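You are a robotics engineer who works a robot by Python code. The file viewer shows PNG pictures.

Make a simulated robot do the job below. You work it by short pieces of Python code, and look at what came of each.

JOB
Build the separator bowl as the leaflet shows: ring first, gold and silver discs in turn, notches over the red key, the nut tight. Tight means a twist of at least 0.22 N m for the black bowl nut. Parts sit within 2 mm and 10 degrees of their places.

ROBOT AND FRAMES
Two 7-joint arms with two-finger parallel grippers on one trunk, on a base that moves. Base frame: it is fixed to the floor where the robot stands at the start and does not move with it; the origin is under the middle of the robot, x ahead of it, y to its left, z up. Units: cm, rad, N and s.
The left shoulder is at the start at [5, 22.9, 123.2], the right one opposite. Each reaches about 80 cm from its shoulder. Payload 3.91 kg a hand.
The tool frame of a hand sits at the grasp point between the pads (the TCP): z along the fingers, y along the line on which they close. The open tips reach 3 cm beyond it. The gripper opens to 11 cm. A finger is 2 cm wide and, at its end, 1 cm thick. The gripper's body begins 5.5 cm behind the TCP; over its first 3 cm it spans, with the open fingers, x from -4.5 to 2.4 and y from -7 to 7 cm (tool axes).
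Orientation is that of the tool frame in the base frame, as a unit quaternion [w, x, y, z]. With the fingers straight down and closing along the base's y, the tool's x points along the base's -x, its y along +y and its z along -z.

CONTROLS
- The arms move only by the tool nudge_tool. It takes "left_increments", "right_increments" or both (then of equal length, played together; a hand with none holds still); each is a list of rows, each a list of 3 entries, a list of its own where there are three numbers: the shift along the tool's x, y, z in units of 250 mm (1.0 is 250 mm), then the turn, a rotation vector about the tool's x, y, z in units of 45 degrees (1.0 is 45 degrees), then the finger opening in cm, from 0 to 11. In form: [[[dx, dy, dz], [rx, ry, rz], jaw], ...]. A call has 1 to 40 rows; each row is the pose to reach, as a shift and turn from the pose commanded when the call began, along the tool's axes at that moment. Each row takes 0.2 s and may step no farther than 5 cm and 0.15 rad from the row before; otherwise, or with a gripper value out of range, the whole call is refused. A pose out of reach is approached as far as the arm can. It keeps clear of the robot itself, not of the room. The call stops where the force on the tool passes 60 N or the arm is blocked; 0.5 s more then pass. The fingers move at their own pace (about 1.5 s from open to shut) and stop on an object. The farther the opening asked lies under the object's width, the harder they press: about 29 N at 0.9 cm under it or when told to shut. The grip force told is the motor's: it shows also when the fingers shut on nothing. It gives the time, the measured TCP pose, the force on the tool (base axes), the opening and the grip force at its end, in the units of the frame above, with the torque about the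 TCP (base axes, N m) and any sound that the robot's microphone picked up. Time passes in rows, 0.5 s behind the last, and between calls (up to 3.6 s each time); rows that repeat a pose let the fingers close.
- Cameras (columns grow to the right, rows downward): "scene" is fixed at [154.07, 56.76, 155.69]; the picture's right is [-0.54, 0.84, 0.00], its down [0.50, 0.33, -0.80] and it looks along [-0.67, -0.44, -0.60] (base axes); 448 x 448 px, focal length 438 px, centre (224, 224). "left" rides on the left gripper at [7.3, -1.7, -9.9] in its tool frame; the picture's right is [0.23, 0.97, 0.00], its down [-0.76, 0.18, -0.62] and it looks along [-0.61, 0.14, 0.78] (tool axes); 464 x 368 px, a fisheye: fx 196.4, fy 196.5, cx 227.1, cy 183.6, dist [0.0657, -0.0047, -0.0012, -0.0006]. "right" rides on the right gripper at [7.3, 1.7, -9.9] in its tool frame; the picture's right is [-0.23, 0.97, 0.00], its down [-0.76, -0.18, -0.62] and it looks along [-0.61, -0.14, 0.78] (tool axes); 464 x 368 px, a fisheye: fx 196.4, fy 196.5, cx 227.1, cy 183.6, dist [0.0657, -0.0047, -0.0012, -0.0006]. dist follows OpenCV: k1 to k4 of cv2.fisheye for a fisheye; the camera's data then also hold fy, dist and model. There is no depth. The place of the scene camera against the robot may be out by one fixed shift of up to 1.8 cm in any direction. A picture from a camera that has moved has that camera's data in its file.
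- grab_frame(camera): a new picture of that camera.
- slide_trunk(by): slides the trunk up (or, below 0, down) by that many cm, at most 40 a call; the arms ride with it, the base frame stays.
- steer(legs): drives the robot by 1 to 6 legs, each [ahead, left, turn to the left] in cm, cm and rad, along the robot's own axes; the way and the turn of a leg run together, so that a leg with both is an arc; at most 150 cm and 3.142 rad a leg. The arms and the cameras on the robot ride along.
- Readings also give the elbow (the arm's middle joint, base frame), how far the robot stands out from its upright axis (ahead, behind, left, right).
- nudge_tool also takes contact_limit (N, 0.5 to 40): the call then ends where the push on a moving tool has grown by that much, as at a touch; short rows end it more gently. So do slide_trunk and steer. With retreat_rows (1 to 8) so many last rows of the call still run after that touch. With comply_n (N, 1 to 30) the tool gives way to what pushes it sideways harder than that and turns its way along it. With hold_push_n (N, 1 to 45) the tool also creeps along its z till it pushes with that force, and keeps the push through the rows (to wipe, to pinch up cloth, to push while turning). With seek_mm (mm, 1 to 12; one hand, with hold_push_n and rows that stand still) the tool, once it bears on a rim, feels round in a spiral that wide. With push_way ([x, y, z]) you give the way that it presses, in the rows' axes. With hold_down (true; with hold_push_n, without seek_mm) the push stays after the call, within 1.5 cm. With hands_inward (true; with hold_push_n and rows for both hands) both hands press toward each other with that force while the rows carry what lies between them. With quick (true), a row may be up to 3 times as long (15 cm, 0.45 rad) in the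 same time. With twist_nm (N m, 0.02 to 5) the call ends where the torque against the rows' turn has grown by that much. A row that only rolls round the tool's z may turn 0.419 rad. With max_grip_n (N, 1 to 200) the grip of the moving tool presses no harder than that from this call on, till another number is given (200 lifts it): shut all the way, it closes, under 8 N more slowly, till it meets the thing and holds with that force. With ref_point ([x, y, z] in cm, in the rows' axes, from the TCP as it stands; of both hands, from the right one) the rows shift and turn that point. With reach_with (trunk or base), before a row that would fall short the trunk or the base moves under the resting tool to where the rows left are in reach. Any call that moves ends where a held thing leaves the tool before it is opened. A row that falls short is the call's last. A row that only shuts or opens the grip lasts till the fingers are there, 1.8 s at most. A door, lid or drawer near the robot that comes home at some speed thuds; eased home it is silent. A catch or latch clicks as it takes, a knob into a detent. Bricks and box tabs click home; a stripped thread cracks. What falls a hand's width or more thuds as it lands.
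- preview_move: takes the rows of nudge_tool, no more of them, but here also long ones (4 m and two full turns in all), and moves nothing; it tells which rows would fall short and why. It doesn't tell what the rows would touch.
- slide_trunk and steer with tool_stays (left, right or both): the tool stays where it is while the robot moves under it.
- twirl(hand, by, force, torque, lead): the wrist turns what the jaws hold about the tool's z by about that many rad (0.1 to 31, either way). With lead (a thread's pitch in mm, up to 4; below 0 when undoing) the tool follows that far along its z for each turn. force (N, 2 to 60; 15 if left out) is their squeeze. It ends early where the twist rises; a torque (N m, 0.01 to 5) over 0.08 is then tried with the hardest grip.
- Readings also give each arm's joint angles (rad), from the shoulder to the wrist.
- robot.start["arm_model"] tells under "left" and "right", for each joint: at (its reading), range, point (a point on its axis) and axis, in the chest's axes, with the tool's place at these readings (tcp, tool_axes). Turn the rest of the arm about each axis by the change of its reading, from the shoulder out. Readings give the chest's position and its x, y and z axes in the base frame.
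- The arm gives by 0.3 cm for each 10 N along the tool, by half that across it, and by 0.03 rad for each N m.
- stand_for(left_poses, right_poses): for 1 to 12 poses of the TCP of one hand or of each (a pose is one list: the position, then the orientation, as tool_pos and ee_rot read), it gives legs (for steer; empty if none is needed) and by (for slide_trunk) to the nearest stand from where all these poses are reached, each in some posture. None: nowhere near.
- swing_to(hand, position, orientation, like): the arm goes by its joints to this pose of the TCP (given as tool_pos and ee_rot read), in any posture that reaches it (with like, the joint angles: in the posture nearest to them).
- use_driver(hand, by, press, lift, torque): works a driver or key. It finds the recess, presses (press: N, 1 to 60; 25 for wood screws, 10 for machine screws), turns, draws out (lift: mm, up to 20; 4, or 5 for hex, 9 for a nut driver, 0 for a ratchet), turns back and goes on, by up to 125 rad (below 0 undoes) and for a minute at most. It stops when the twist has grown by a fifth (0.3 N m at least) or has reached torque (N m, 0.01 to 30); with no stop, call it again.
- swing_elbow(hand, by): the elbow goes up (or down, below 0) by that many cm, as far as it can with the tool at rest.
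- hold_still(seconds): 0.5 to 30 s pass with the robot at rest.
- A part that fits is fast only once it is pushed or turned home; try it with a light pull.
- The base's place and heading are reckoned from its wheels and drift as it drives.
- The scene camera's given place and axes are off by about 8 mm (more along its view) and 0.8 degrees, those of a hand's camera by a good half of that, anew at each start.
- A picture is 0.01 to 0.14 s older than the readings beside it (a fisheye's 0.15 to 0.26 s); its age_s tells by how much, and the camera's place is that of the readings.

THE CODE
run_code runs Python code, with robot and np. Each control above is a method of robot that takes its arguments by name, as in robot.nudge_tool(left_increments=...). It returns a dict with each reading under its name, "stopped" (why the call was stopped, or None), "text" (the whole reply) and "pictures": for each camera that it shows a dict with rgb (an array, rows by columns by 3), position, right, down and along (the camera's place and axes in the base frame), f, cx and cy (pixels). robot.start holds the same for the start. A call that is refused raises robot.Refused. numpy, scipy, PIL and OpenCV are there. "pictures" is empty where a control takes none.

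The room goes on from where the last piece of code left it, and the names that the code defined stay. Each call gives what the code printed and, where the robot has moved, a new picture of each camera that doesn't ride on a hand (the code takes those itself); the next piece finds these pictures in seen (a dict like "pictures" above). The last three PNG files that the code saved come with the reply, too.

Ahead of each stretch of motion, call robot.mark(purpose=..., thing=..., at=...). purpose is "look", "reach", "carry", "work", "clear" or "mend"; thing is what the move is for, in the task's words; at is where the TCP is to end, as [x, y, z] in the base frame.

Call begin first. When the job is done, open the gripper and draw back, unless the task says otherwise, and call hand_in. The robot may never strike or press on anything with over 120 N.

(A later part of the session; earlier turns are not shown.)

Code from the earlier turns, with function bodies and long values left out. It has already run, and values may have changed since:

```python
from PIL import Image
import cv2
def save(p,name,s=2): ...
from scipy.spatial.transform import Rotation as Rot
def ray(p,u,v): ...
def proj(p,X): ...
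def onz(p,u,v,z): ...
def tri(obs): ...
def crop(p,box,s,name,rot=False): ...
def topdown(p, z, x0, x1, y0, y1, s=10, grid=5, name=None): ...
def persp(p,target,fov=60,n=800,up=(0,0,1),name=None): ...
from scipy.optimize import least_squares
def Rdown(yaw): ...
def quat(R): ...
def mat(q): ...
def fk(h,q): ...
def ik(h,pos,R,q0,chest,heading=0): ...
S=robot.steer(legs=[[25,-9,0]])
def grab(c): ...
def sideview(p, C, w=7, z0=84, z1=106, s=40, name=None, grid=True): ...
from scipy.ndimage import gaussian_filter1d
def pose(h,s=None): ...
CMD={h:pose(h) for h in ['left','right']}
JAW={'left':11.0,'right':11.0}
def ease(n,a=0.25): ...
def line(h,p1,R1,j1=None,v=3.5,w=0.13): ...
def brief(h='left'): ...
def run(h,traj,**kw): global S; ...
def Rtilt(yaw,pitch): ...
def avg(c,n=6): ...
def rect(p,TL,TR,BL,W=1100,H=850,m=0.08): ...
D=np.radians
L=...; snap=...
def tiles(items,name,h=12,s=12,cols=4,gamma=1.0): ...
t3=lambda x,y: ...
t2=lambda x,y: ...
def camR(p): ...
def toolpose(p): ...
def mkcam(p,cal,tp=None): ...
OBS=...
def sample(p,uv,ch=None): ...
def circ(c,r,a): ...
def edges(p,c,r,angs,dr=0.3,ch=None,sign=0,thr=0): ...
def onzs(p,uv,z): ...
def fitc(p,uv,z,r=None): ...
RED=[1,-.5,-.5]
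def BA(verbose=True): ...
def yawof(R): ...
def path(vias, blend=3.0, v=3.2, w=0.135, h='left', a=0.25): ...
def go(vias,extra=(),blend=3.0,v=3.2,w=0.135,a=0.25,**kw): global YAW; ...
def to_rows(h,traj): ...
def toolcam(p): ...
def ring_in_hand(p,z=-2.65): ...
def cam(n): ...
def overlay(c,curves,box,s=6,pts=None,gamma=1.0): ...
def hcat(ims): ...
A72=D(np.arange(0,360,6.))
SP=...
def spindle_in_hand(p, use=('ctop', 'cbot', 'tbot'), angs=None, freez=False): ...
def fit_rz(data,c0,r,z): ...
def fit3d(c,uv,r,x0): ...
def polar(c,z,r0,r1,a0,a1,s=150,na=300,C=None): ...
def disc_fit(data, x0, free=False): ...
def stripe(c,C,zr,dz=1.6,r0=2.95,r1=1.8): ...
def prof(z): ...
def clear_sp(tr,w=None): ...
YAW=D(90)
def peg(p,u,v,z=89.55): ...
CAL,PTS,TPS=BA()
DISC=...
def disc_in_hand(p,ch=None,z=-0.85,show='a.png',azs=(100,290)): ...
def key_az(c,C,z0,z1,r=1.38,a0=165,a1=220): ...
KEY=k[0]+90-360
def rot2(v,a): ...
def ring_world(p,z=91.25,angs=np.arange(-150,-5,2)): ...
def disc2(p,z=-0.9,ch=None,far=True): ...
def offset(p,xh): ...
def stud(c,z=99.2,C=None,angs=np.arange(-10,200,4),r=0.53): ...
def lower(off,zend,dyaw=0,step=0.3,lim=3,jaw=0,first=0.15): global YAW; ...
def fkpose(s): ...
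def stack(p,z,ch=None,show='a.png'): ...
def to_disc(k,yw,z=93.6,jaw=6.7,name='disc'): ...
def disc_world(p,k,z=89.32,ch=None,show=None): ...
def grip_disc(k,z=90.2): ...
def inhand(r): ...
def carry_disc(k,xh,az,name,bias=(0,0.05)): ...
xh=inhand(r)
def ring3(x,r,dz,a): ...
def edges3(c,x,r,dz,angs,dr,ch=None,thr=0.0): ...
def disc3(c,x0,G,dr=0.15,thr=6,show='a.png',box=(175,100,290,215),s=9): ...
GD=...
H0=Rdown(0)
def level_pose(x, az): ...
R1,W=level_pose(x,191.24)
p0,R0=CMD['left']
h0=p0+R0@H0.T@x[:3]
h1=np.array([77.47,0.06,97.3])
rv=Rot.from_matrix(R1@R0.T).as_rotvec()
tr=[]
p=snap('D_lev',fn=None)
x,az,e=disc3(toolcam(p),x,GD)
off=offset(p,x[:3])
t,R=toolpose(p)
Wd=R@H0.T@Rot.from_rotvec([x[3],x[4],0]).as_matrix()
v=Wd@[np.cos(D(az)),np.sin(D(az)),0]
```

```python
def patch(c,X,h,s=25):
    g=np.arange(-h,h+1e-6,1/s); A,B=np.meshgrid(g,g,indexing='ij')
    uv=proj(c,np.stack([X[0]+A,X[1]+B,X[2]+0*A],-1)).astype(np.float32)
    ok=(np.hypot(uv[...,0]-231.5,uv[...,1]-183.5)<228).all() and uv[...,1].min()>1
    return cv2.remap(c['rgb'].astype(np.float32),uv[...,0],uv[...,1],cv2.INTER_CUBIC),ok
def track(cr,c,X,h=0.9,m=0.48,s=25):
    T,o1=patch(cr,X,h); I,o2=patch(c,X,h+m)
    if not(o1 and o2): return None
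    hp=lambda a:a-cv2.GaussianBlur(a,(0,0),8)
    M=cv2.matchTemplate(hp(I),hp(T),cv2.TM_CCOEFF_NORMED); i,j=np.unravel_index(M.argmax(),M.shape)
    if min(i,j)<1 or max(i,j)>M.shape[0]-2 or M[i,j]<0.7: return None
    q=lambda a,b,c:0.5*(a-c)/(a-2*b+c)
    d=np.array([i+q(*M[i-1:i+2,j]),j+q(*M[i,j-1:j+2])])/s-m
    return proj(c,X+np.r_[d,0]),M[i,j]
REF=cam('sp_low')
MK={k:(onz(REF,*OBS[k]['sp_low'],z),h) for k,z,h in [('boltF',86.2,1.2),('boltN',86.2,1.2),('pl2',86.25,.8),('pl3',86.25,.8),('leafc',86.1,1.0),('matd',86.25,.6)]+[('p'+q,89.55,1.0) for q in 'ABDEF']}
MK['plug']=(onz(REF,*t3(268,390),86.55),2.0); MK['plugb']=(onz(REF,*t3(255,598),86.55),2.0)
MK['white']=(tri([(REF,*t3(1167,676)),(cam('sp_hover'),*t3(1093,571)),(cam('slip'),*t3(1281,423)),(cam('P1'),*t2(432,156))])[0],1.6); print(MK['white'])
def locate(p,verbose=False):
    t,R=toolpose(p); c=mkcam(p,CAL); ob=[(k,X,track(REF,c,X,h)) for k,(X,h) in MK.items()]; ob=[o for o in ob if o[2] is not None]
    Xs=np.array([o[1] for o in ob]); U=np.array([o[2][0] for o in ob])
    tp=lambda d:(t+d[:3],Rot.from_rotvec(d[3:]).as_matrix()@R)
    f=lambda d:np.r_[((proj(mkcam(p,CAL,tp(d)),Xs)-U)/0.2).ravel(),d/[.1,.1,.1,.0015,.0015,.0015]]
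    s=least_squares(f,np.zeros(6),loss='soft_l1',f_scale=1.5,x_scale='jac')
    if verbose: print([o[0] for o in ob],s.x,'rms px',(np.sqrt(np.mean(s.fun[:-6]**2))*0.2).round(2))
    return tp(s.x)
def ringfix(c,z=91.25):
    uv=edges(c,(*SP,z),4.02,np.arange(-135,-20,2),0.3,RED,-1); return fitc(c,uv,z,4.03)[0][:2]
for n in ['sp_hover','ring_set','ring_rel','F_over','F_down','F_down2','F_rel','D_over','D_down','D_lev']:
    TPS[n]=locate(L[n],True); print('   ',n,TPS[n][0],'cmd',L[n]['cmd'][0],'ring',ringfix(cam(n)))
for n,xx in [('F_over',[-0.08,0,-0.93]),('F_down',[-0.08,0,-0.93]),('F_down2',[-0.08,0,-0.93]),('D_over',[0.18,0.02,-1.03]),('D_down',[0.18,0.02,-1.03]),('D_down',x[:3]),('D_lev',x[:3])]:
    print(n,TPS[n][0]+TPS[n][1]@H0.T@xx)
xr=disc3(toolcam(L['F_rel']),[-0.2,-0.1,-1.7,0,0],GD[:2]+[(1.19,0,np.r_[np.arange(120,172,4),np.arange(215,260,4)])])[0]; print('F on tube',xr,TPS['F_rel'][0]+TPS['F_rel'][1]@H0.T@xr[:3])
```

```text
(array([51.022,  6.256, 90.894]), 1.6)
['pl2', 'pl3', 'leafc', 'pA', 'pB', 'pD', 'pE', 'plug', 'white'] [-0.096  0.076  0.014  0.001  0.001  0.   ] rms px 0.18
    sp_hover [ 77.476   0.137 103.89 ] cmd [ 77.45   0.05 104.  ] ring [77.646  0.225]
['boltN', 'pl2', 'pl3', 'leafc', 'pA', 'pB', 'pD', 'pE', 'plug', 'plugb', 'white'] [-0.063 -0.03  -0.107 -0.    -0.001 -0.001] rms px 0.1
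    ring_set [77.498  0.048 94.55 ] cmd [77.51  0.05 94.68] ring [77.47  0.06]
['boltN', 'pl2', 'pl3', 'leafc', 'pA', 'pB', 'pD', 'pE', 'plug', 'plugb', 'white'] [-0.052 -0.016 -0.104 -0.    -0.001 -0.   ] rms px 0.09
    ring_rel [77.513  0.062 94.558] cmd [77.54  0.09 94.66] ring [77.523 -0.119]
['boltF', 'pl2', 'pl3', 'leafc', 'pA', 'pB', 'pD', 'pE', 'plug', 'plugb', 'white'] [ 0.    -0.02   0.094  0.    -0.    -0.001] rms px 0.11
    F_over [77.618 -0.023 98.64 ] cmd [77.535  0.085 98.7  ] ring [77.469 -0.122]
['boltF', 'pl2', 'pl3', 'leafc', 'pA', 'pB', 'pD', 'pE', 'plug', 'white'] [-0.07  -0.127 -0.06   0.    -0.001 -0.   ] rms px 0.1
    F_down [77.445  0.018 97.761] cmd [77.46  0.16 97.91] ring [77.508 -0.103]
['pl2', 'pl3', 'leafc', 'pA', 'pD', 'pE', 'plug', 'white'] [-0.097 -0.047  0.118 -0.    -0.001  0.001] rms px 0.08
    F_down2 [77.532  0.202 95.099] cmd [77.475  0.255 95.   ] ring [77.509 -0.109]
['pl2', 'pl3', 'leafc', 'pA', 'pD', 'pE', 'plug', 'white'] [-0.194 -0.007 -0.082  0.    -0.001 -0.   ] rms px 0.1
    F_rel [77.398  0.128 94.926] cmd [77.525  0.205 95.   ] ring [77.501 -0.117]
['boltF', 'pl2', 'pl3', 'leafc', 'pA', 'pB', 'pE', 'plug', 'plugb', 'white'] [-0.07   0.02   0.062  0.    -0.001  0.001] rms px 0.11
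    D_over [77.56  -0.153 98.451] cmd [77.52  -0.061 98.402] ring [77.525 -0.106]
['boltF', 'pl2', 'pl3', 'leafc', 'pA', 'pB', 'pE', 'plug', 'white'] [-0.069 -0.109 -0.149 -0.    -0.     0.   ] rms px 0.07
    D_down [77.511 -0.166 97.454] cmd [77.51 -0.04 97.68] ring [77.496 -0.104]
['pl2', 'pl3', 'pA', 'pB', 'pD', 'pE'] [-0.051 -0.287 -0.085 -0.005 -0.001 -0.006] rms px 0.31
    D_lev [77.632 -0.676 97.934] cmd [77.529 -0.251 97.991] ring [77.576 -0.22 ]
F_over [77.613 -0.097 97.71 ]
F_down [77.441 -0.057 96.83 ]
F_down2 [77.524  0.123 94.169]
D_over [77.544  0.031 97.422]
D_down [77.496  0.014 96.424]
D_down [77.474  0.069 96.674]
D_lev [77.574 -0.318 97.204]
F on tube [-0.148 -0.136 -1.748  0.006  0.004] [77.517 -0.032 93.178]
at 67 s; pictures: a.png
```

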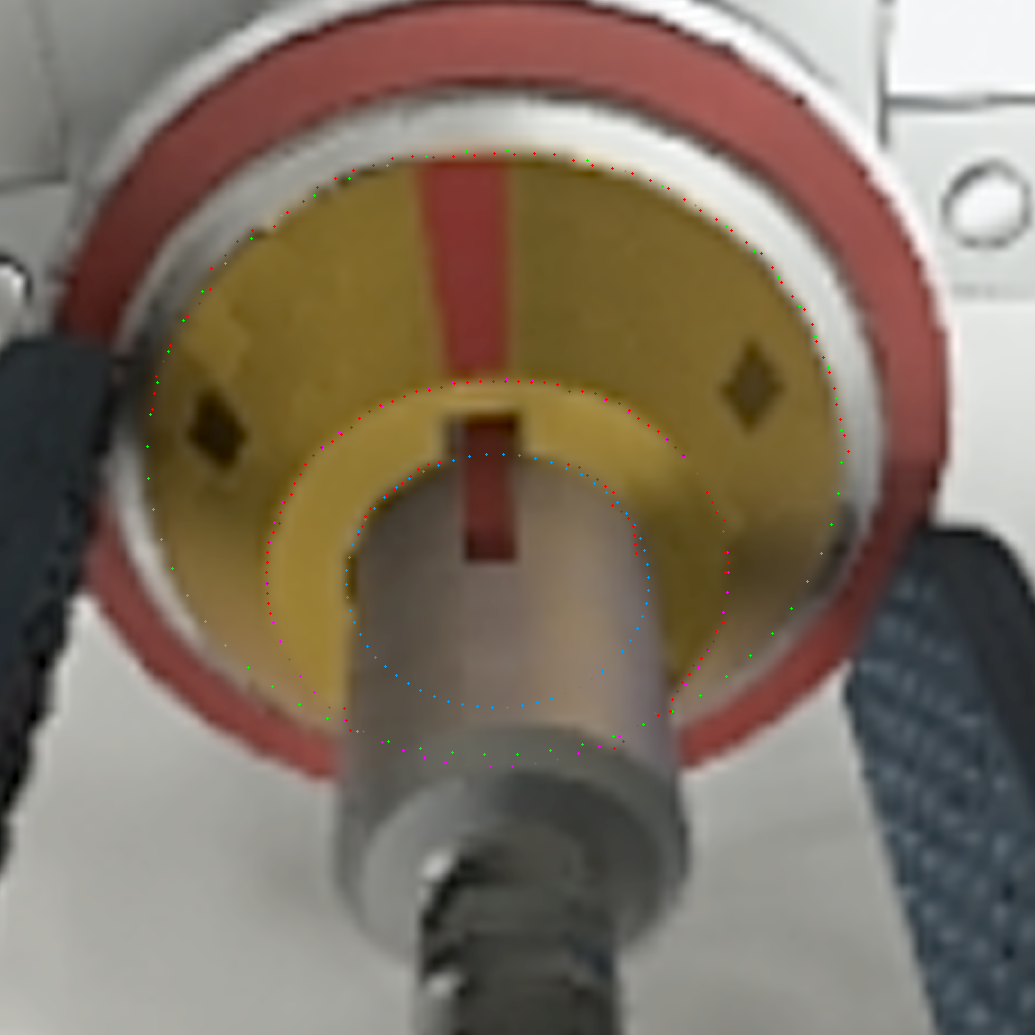

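```python
RC=np.array([77.505,-0.11])
def locate(p,verbose=False,ring=True):
    t,R=toolpose(p); d=np.zeros(6)
    tp=lambda d:(t+d[:3],Rot.from_rotvec(d[3:]).as_matrix()@R)
    for it in range(2):
        c=mkcam(p,CAL,tp(d)); ob=[(k,X,track(REF,c,X,h,m=0.6 if it==0 else 0.32)) for k,(X,h) in MK.items()]; ob=[o for o in ob if o[2] is not None]
        Xs=np.array([o[1] for o in ob]); U=np.array([o[2][0] for o in ob]); wt=np.ones((len(U),1))
        if ring:
            Xs=np.vstack([Xs,np.r_[RC,91.25]]); U=np.vstack([U,proj(c,np.r_[ringfix(c),91.25])]); wt=np.vstack([wt,[1.5]])
        f=lambda d:np.r_[(wt*(proj(mkcam(p,CAL,tp(d)),Xs)-U)/0.2).ravel(),d/[.15,.15,.15,.002,.002,.002]]
        s=least_squares(f,d,loss='soft_l1',f_scale=1.5,x_scale='jac'); d=s.x
    if verbose: print([o[0] for o in ob],s.x,'rms px',(np.sqrt(np.mean(s.fun[:-6]**2))*0.2).round(2))
    return tp(d)
TPS['D_lev']=locate(L['D_lev'],True); print(TPS['D_lev'][0],ringfix(cam('D_lev')),TPS['D_lev'][0]+TPS['D_lev'][1]@H0.T@x[:3], fkpose(S)[0])
GT=GD[:2]+[(1.19,0,np.r_[np.arange(120,172,4),np.arange(215,260,4)])]
xr=disc3(toolcam(L['F_down2']),[-0.35,0.05,-0.8,0,-0.15],GT,show='b.png')[0]; print('F on tube',xr,TPS['F_down2'][0]+TPS['F_down2'][1]@H0.T@xr[:3])
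ims=[]
for n in ['F_rel','D_over','D_lev']:
    cv=[circ((77.51,-0.05,z),r,A72) for r,z in [(0.48,99.15),(1.12,96.35),(0.92,96.65)]]
    ims.append(overlay(cam(n),cv,(205,150,260,220),8,gamma=0.6))
Image.fromarray(hcat(ims)).save('a.png')
```

```text
['pl2', 'pl3', 'leafc', 'pA', 'pB', 'pD', 'pE', 'plug', 'plugb', 'white'] [-0.103 -0.087 -0.153 -0.022 -0.002 -0.004] rms px 0.25
[77.58  -0.476 97.866] [77.535 -0.147] [77.521 -0.131 97.129] [77.509 -0.525 98.02 ]
F on tube [-0.293  0.046 -1.019 -0.018 -0.097] [77.455 -0.084 94.08 ]
at 67 s; pictures: b.png, a.png
```

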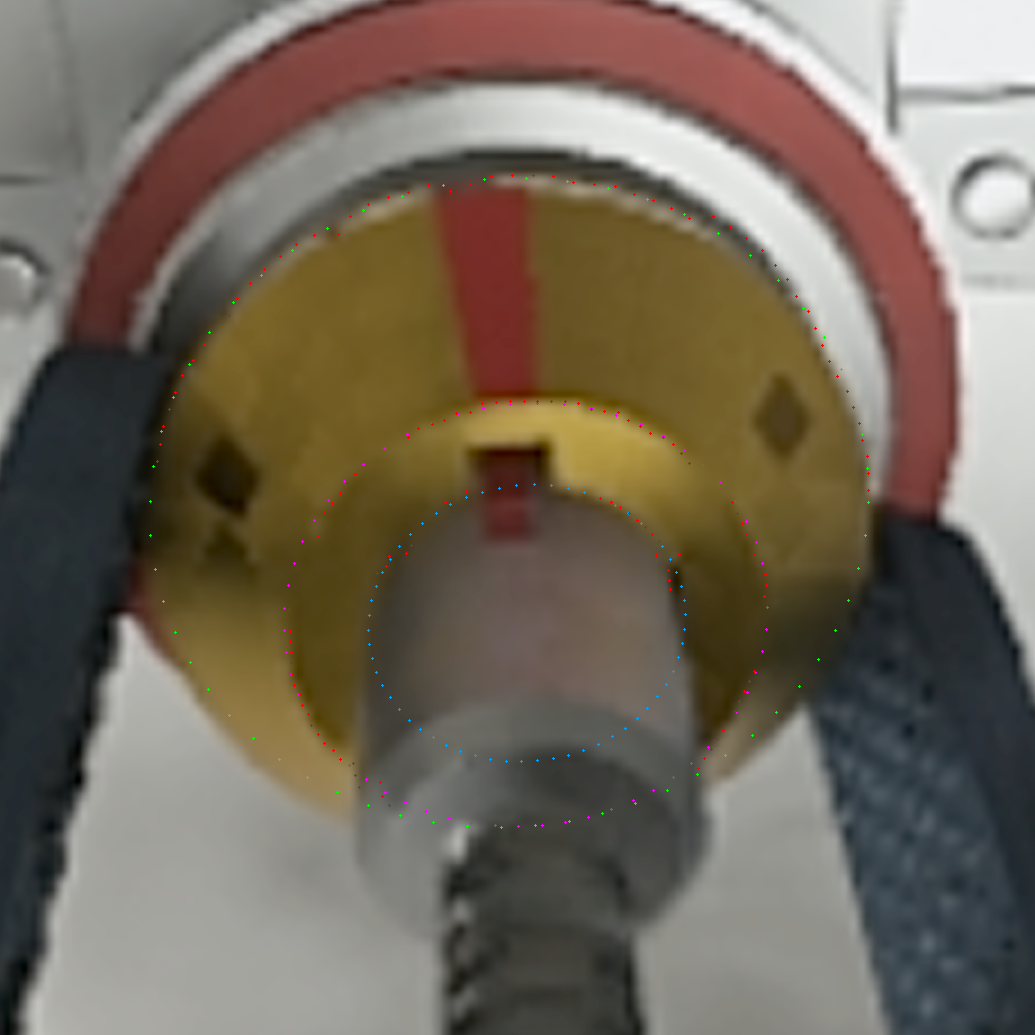

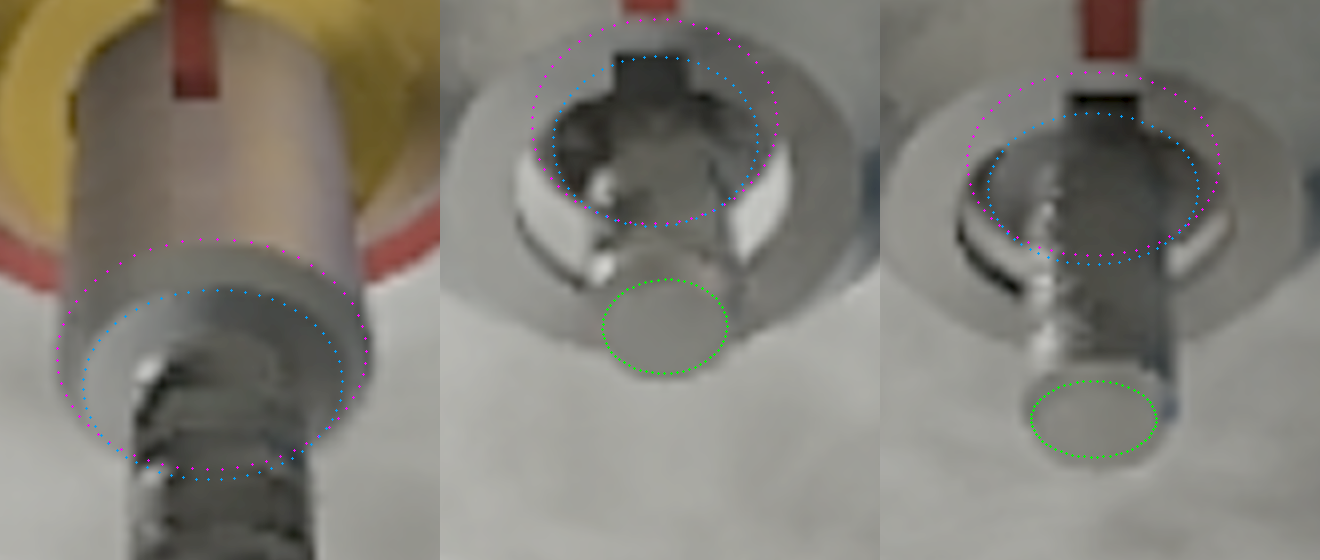

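```python
def snap(name,n=6,s=2,fn=None):
    p=avg('left',n); p['S']={k:v for k,v in S.items() if k!='pictures'}; p['cmd']=CMD['left']; L[name]=p
    if fn: save(p,fn,s)
    return p
p=snap('D_lev2'); print(p['sd'],L['D_lev']['sd'],p['position'],L['D_lev']['position'],np.abs(p['rgb'].astype(int)-L['D_lev']['rgb']).mean())
TPS['D_lev2']=locate(p,True); x2,az,e=disc3(toolcam(p),x,GD); print(x2,az,TPS['D_lev2'][0],ringfix(cam('D_lev2')),TPS['D_lev2'][0]+TPS['D_lev2'][1]@H0.T@x2[:3])
cv=[circ((77.51,-0.05,z),r,A72) for r,z in [(0.48,99.15),(1.12,96.35),(0.92,96.65)]]
Image.fromarray(overlay(cam('D_lev2'),cv,(205,150,260,220),12,gamma=0.6)).save('a.png')
```

```text
1.6074158 2.3950138 [ 79.62  -9.26 106.43] [ 79.62  -9.26 106.43] 4.8831912168915546
['pl2', 'pl3', 'leafc', 'pA', 'pB', 'pD', 'pE', 'plug', 'plugb', 'white'] [-0.099 -0.087 -0.154 -0.022 -0.001 -0.004] rms px 0.22
[ 0.232  0.045 -0.779 -0.022  0.175] 191.20863614943235 [77.584 -0.476 97.866] [77.53 -0.14] [77.526 -0.132 97.13 ]
at 67 s; pictures: a.png
```

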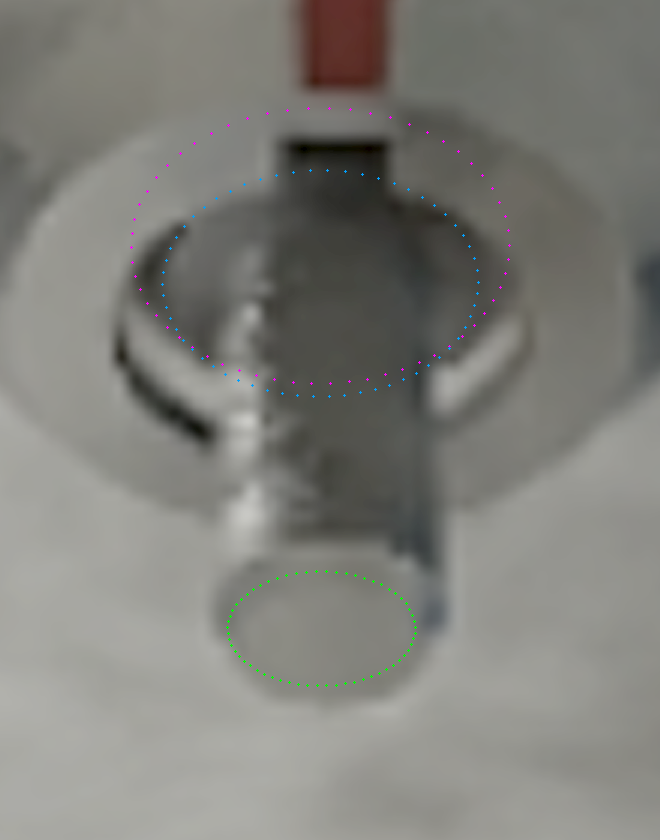

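```python
S=robot.hold_still(seconds=0.5); brief()
TUBE=np.array([77.51,-0.055])
def where(n,x0,G=GD):
    p=L[n]; TPS[n]=locate(p,True); x2,az,e=disc3(toolcam(p),x0,G); t,R=TPS[n]; w=t+R@H0.T@x2[:3]
    Wd=R@H0.T@Rot.from_rotvec([x2[3],x2[4],0]).as_matrix(); v=Wd@[np.cos(D(az)),np.sin(D(az)),0]; a=np.degrees(np.arctan2(v[1],v[0]))
    print('in hand',x2,round(az,1),e,'tool',t,'disc',w,'normal',Wd[:2,2],'notch',round(a,1),'off',TUBE-w[:2]); return TUBE-w[:2],a,x2
snap('D_lev3'); off,a,x2=where('D_lev3',x)
cv=[circ((*TUBE,z),r,A72) for r,z in [(0.48,99.15),(1.12,96.35),(0.92,96.65)]]
Image.fromarray(overlay(cam('D_lev3'),cv,(205,150,260,220),12,gamma=0.6)).save('b.png')
```

```text
t 67.3 pos [77.68 -0.33 98.1 ] cmd [77.53 -0.25 97.99] yaw 90.5 z [-0.018  0.169 -0.985] F [0.3, -0.2, -0.6] T [-0.02, -0.01, 0.0] w 5.82 grip 19.8 q [1.513, 0.122, -1.702, 0.969, -1.637, 1.564, -0.705] chest [20.84, -7.4, 123.1] stopped None
    stops so far: 1
['pl2', 'pl3', 'leafc', 'pA', 'pB', 'pD', 'pE', 'plug', 'plugb', 'white'] [-0.117 -0.132 -0.103 -0.001 -0.001  0.   ] rms px 0.26
in hand [ 0.27   0.056 -0.836 -0.021  0.168] 191.2 0.023 tool [77.561 -0.492 97.906] disc [77.488 -0.087 97.127] normal [-0.006  0.   ] notch -78.3 off [0.022 0.032]
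at 67 s; pictures: scene, a.png, b.png
```

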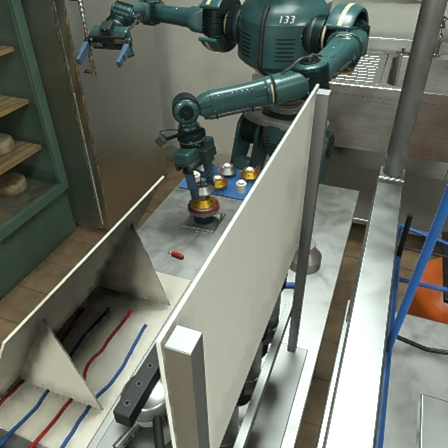

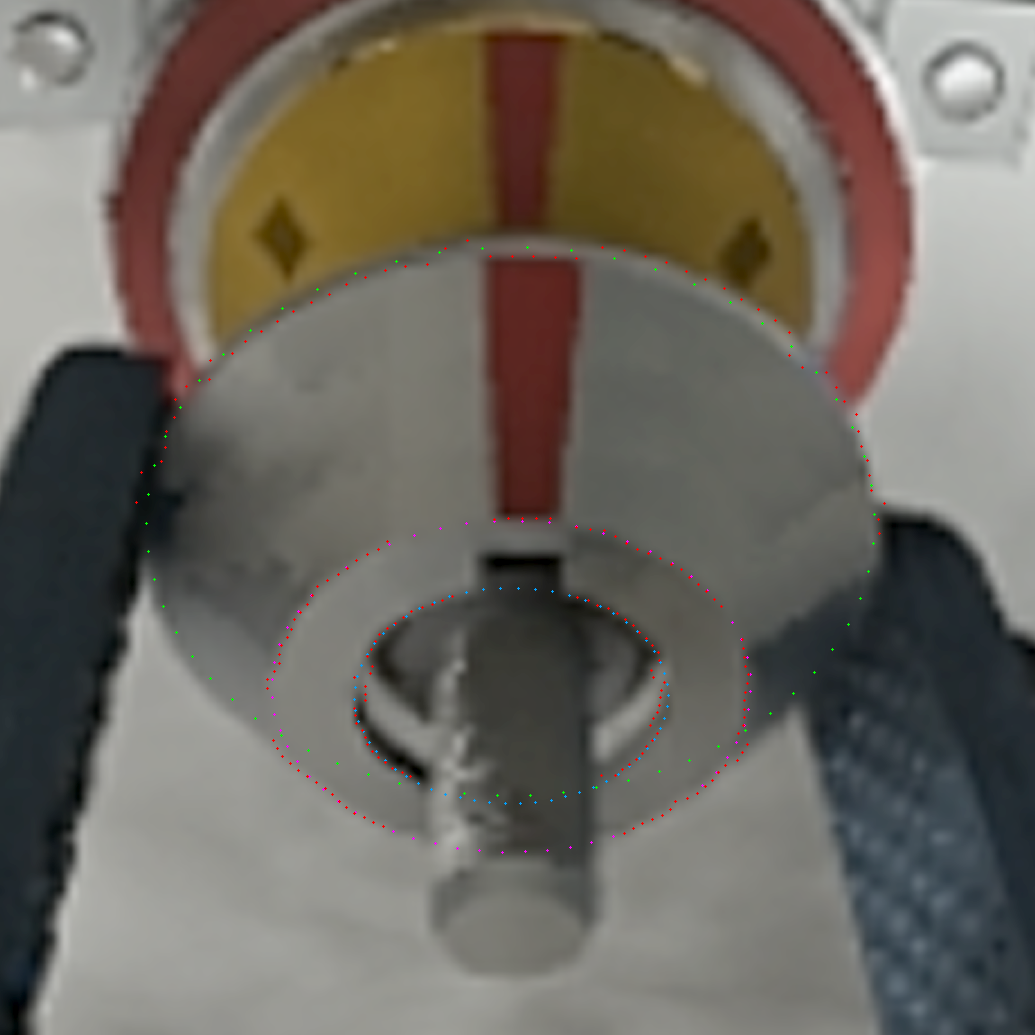

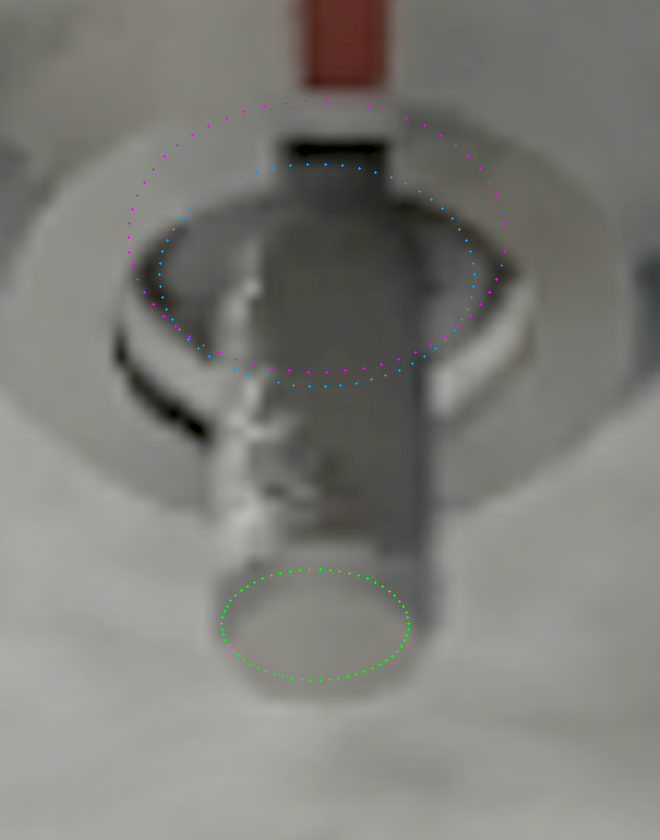

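```python
def lower(off,zend,dyaw=0,lim=8,jaw=0,slow=1.0):
    global YAW
    g=CMD['left'][0].copy(); g[:2]+=off; YAW+=dyaw; R=Rot.from_euler('z',dyaw).as_matrix()@CMD['left'][1]; z0=g[2]
    zs=[z0-0.05]+list(np.linspace(z0-0.17,z0-slow,int(round(slow/0.17)))); n=int(np.ceil((z0-slow-zend-0.1)/0.35)); zs+=list(np.linspace(z0-slow,zend+0.1,n+1)[1:])+[zend]
    run('left',[(np.array([g[0],g[1],z]),R,jaw) for z in zs],contact_limit=lim)
robot.mark(purpose="carry",thing="silver disc",at=[77.5,-0.2,95.1])
lower([0.0,0.08],95.1)
snap('D_down2'); where('D_down2',x2,GT)
```

```text
t 70.2 pos [77.65 -0.22 95.26] cmd [77.53 -0.17 95.1 ] yaw 90.5 z [-0.023  0.175 -0.984] F [0.1, -2.4, 2.6] T [0.01, -0.02, -0.01] w 5.82 grip 19.9 q [1.468, 0.108, -1.721, 0.934, -1.656, 1.525, -0.717] chest [20.82, -7.43, 123.1] stopped None
    stops so far: 1
['pl3', 'leafc', 'pA', 'pB', 'pD', 'pE', 'plug', 'plugb', 'white'] [-0.212 -0.09   0.162 -0.002 -0.003 -0.002] rms px 0.42
in hand [ 0.302  0.073 -0.86   0.002  0.153] 191.5 0.02 tool [77.491 -0.39  95.358] disc [77.399  0.055 94.564] normal [ 0.021 -0.02 ] notch -77.9 off [ 0.111 -0.11 ]
at 70 s; pictures: scene, a.png
```

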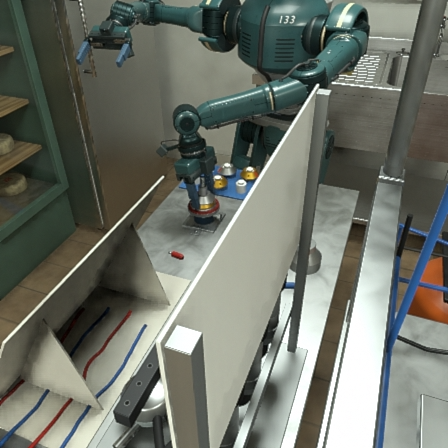

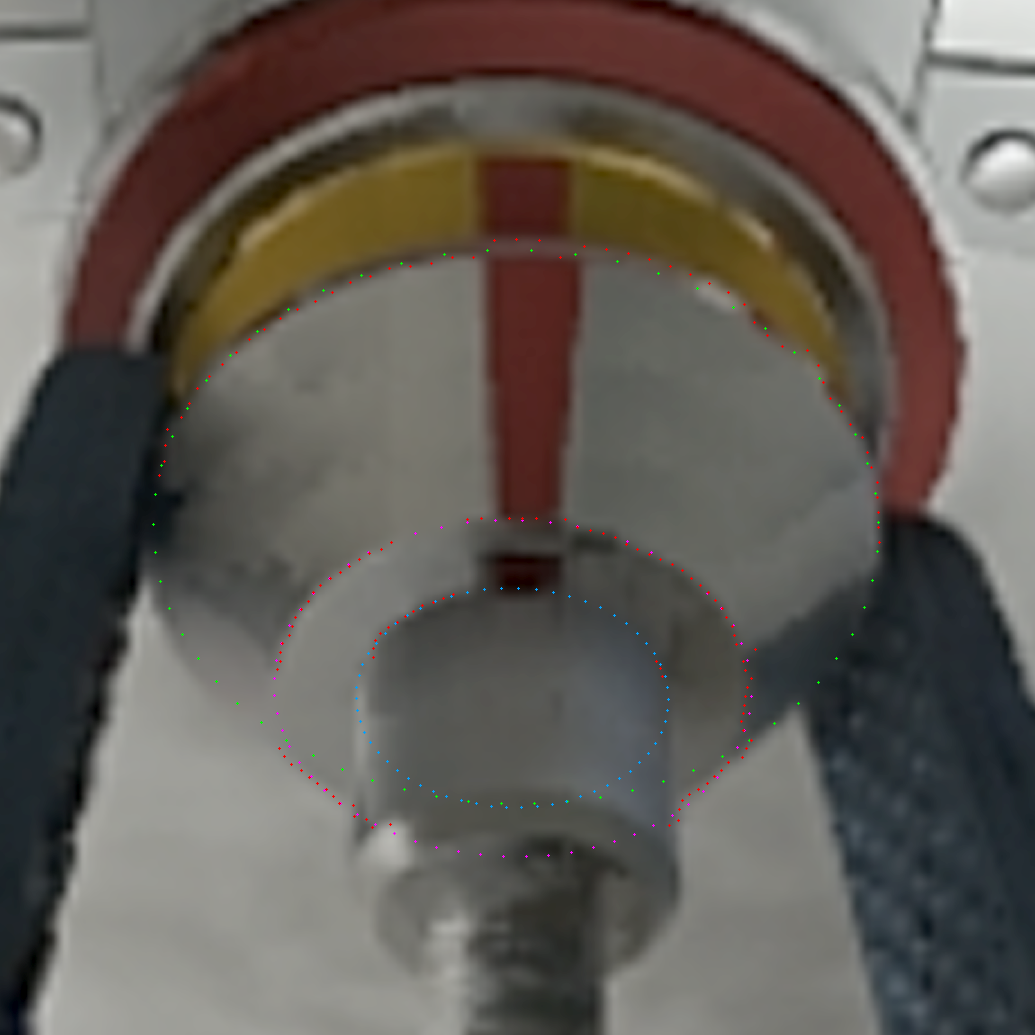

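```python
g=CMD['left'][0]+[0,-0.1,-0.22]; R=CMD['left'][1]
robot.mark(purpose="clear",thing="silver disc",at=[77.5,0,103])
run('left',[(g,R,0),(g,R,0),(g,R,6.7)],contact_limit=8)
snap('D_rel'); where('D_rel',[0.05,0,-1.55,-0.02,0.17],GT)
```

```text
t 71.2 pos [77.66 -0.26 94.88] cmd [77.53 -0.27 94.88] yaw 90.4 z [-0.019  0.176 -0.984] F [0.2, 0.0, -1.1] T [-0.03, -0.03, 0.01] w 6.73 grip 0.0 q [1.463, 0.106, -1.724, 0.934, -1.663, 1.518, -0.714] chest [20.83, -7.4, 123.09] stopped None
    stops so far: 1
['pl3', 'leafc', 'pA', 'pB', 'pD', 'pE', 'plug', 'plugb', 'white'] [-0.185 -0.07  -0.101 -0.001 -0.004 -0.   ] rms px 0.47
in hand [-0.017  0.058 -1.066 -0.031  0.189] 192.6 0.03 tool [77.542 -0.339 94.751] disc [77.467 -0.171 93.699] normal [-0.017  0.013] notch -77.0 off [0.043 0.116]
at 71 s; pictures: scene, a.png
```

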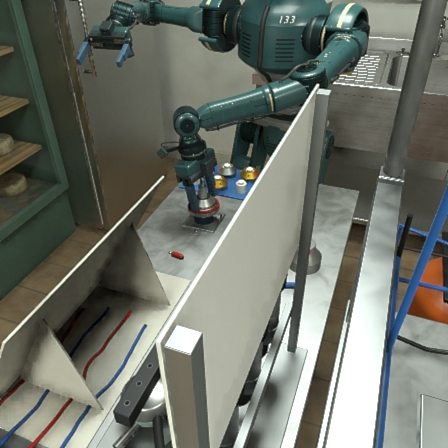

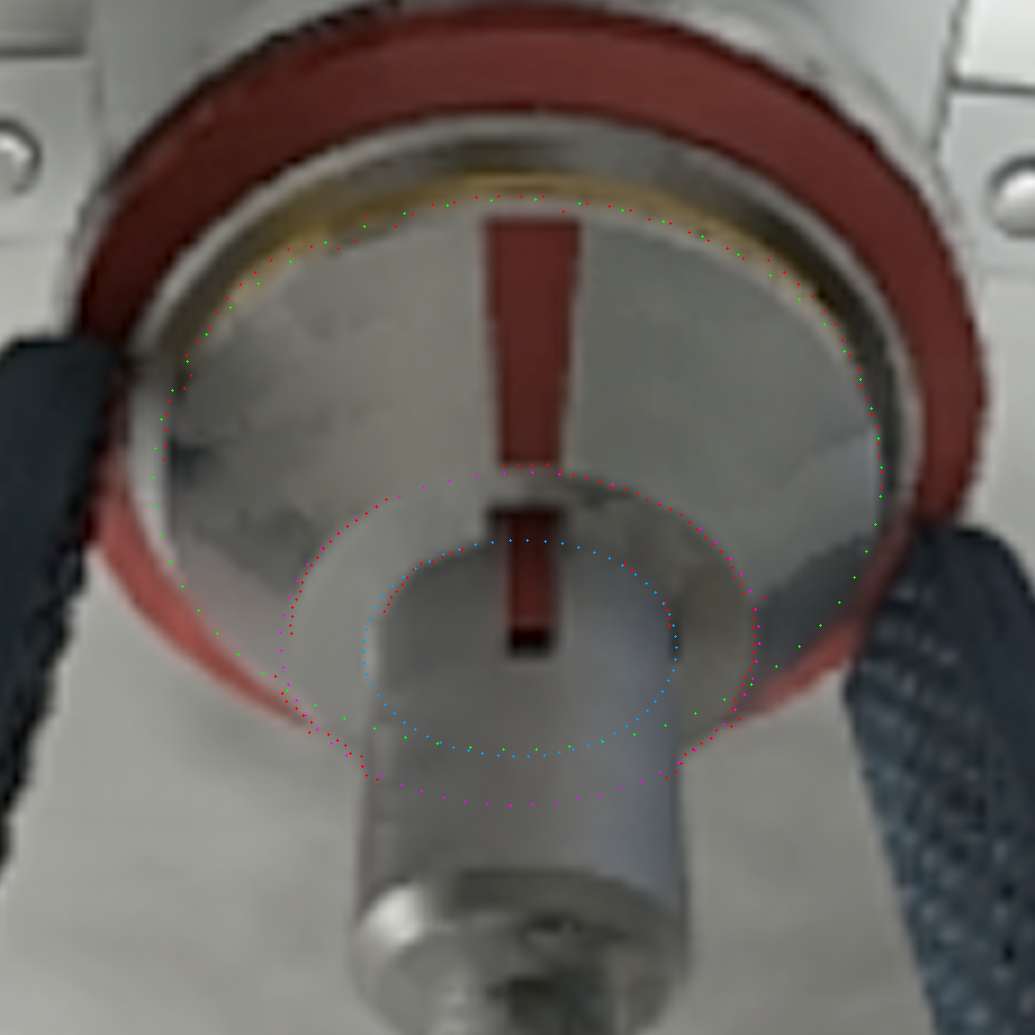

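```python
DISC['E']=np.array([61.87,-6.28]); DISC['B']=np.array([54.28,-7.94]); DISC['A']=np.array([52.75,-0.83])
def fetch(T,yw,zg,jaw,name,grip=22,close=True,zup=104.2,zh=100.0,zs=2.4,w=0.135):
    global YAW
    g,R0=CMD['left']; y=yawof(R0); YAW=y+2*np.pi*np.round((YAW-y)/(2*np.pi))
    vias=[((g[0],g[1],zup),YAW+0.15*(yw-YAW),max(jaw,JAW['left'])),((*T,zh),YAW+0.9*(yw-YAW),jaw),((*T,zg+zs),yw,jaw)]
    fine=[q for q in path(vias,[3,5],v=0.5,w=0.02) if q[0][2]>g[2]+1]; cl=clear_sp(fine); assert cl>0.25,cl
    tr=path(vias,[3,5],w=w,a=0.25)
    e=Rot.from_matrix(Rdown(YAW).T@R0).as_rotvec()
    tr=[(p,R@Rot.from_rotvec(e*max(0,1-(i+1)/5)).as_matrix(),j) for i,(p,R,j) in enumerate(tr)]
    R=Rdown(yw); tr+=[(np.r_[T,zg+zs*f],R,jaw) for f in (0.68,0.4,0.19,0.05,0)]
    if close: tr+=[(np.r_[T,zg],R,jaw),(np.r_[T,zg],R,0)]
    pv=robot.preview_move(left_increments=to_rows('left',tr))['text']
    if 'every row' not in pv: raise RuntimeError(pv)
    robot.mark(purpose="reach",thing=name,at=[round(T[0],2),round(T[1],2),zg])
    run('left',tr,max_grip_n=grip); YAW=yw
fetch(DISC['E'],D(159),90.15,7.1,"gold disc")
p=snap('E_grip',fn='b.png'); r=disc3(toolcam(p),[0,0,-0.9,0,0],GD); print(r,toolpose(p)[0]); print(disc3(toolcam(L['F_grip']),[-0.1,0,-0.9,0,0],GD,show=None))
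```

```text
t 76.0 pos [61.89 -6.18 90.07] cmd [61.87 -6.28 90.15] yaw 159.0 z [-0.004  0.003 -1.   ] F [-0.3, 0.2, -1.0] T [-0.01, -0.01, -0.01] w 5.84 grip 19.3 q [1.346, 0.283, -1.744, 1.653, -1.81, 1.363, 1.047] chest [20.84, -7.4, 123.1] stopped None
    stops so far: 1
(array([ 0.11 ,  0.034, -0.949,  0.006,  0.019]), np.float64(193.59293602713473), 0.019) [61.9   -6.138 90.062]
(array([-0.036,  0.039, -1.024,  0.   , -0.003]), np.float64(198.7447129983644), 0.013)
at 76 s; pictures: scene, b.png, a.png
```

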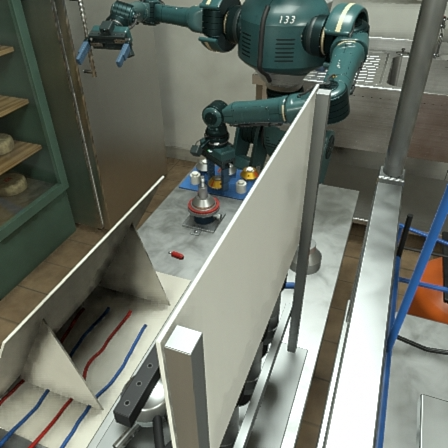

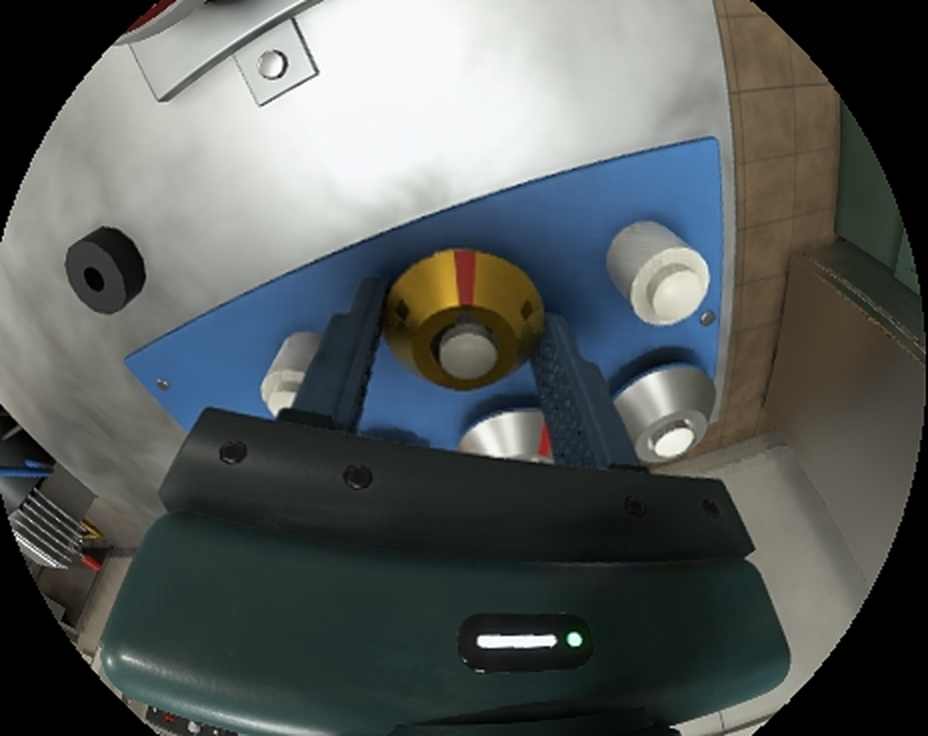

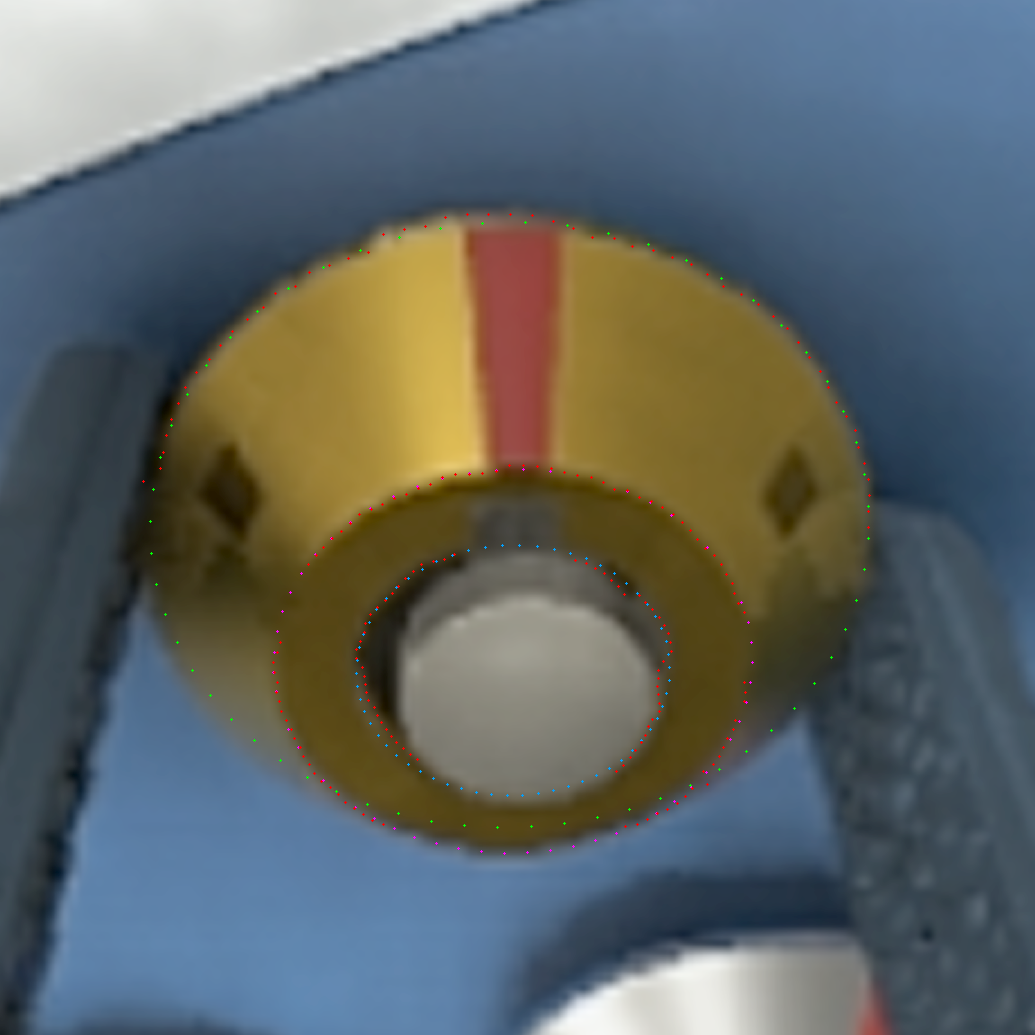

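```python
TUBE=np.array([77.52,-0.06])
def carry_disc(k,xh,az,name,bias=(0.04,-0.12),w=0.13):
    yw=D(KEY+360-az); T=TUBE-bias-rot2(xh,yw); g=CMD['left'][0]; d=(T-g[:2])/np.linalg.norm(T-g[:2])
    zo=97.3-xh[2]
    vias=[((g[0],g[1],93.5),YAW,0),((*(g[:2]+3*d),104),YAW+0.4*(yw-YAW),0),((*T,104.5),yw,0),((*T,zo+0.7),yw,0)]
    bl=[2,7,2.0]
    tr=path(vias,bl,v=0.3,w=0.02); m=min(p[2]-3 for p,R,j in tr if 0.8<np.linalg.norm(p[:2]-SP)<5.5); assert m>100.3
    robot.mark(purpose="carry",thing=name,at=[round(T[0],2),round(T[1],2),95.3])
    go(vias,extra=[(np.r_[T,zo+e],Rdown(yw),0) for e in (0.3,0.08,0.01,0)],blend=bl,v=2.4,w=w,a=0.25)
    return check(k+'_over',xh)
def check(n,xh):
    p=snap(n); TPS[n]=locate(p,True); t,R=TPS[n]; w=t+R@H0.T@xh[:3]; print('tool',t,'disc',w,'off',TUBE-w[:2],'| fit now',disc3(toolcam(p),xh,GD))
    return TUBE-w[:2]
xh=r[0]; off=carry_disc('E',xh,r[1],"gold disc")
```

```text
t 80.5 pos [77.55  0.11 98.24] cmd [77.51 -0.05 98.25] yaw 88.5 z [ 0.  0. -1.] F [-0.6, 0.1, 0.4] T [-0.02, 0.02, -0.01] w 5.84 grip 20.0 q [1.487, 0.241, -1.623, 1.082, -1.611, 1.466, -0.75] chest [20.84, -7.4, 123.16] stopped None
    stops so far: 1
['boltF', 'pl2', 'pl3', 'leafc', 'pA', 'pB', 'pE', 'plug', 'plugb', 'white'] [-0.009 -0.051 -0.082  0.001 -0.002  0.   ] rms px 0.12
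tool [77.576 -0.022 98.192] disc [77.548  0.089 97.243] off [-0.028 -0.149] | fit now (array([ 0.073,  0.021, -0.9  , -0.011,  0.019]), np.float64(193.1227856875415), 0.027)
at 81 s; pictures: scene, a.png
```

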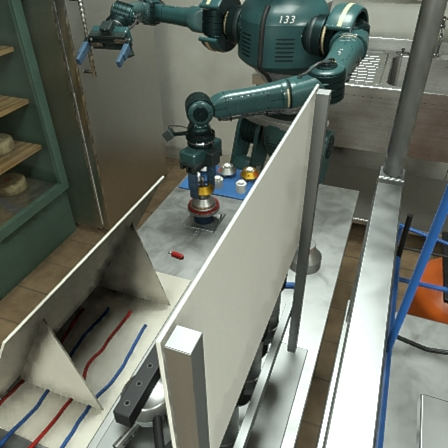

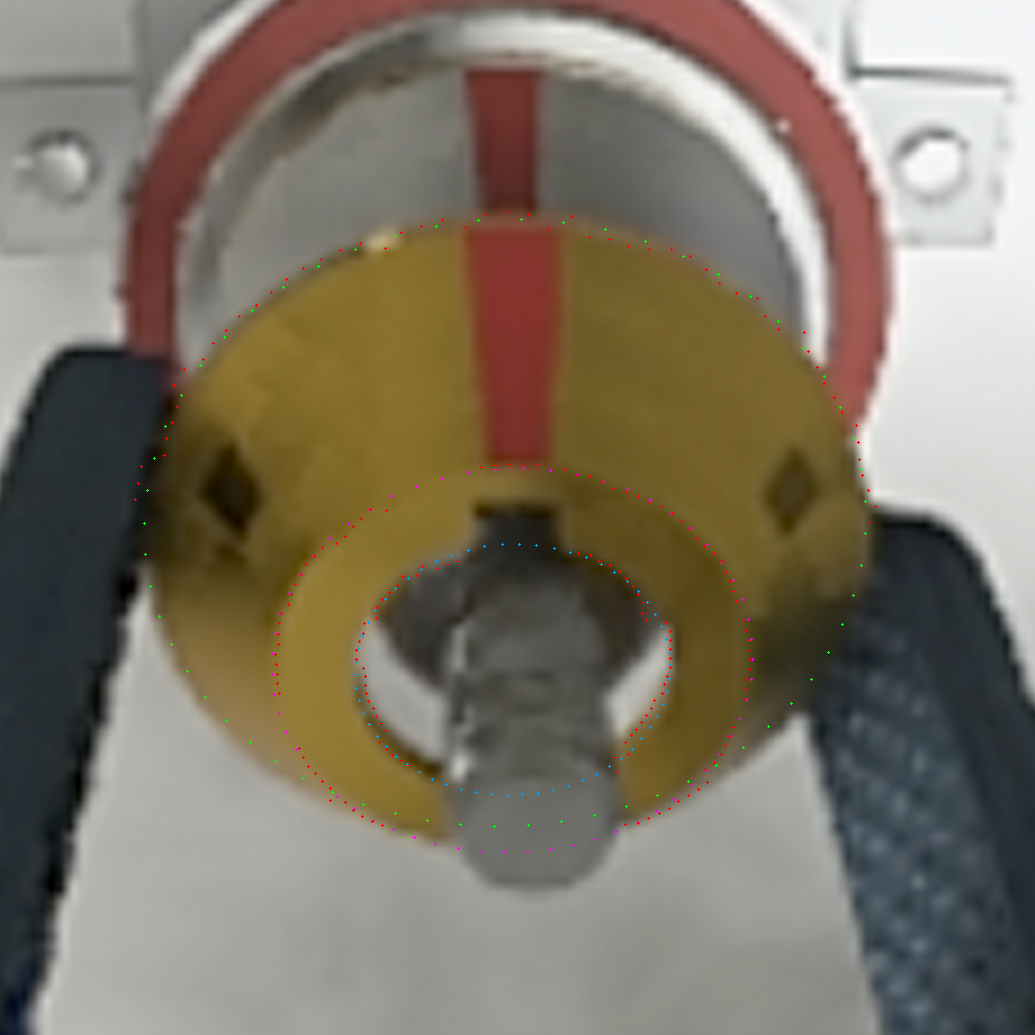

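```python
lower([-0.01,-0.14],95.2)
check('E_down',xh)
```

```text
t 83.5 pos [77.53 -0.27 95.49] cmd [77.5  -0.19 95.2 ] yaw 88.5 z [ 0.003  0.003 -1.   ] F [1.1, 2.2, 3.2] T [0.05, 0.01, 0.04] w 5.84 grip 20.1 q [1.442, 0.229, -1.642, 1.065, -1.637, 1.419, -0.752] chest [20.83, -7.37, 123.16] stopped None
    stops so far: 1
['pl2', 'pl3', 'leafc', 'pA', 'pB', 'pD', 'pE', 'plug', 'white'] [-0.058  0.033 -0.007 -0.    -0.    -0.   ] rms px 0.09
tool [77.518 -0.204 95.436] disc [77.489 -0.092 94.487] off [0.031 0.032] | fit now (array([ 0.037,  0.007, -0.855, -0.016,  0.034]), np.float64(193.0244636989984), 0.022)
at 84 s; pictures: scene, a.png
```

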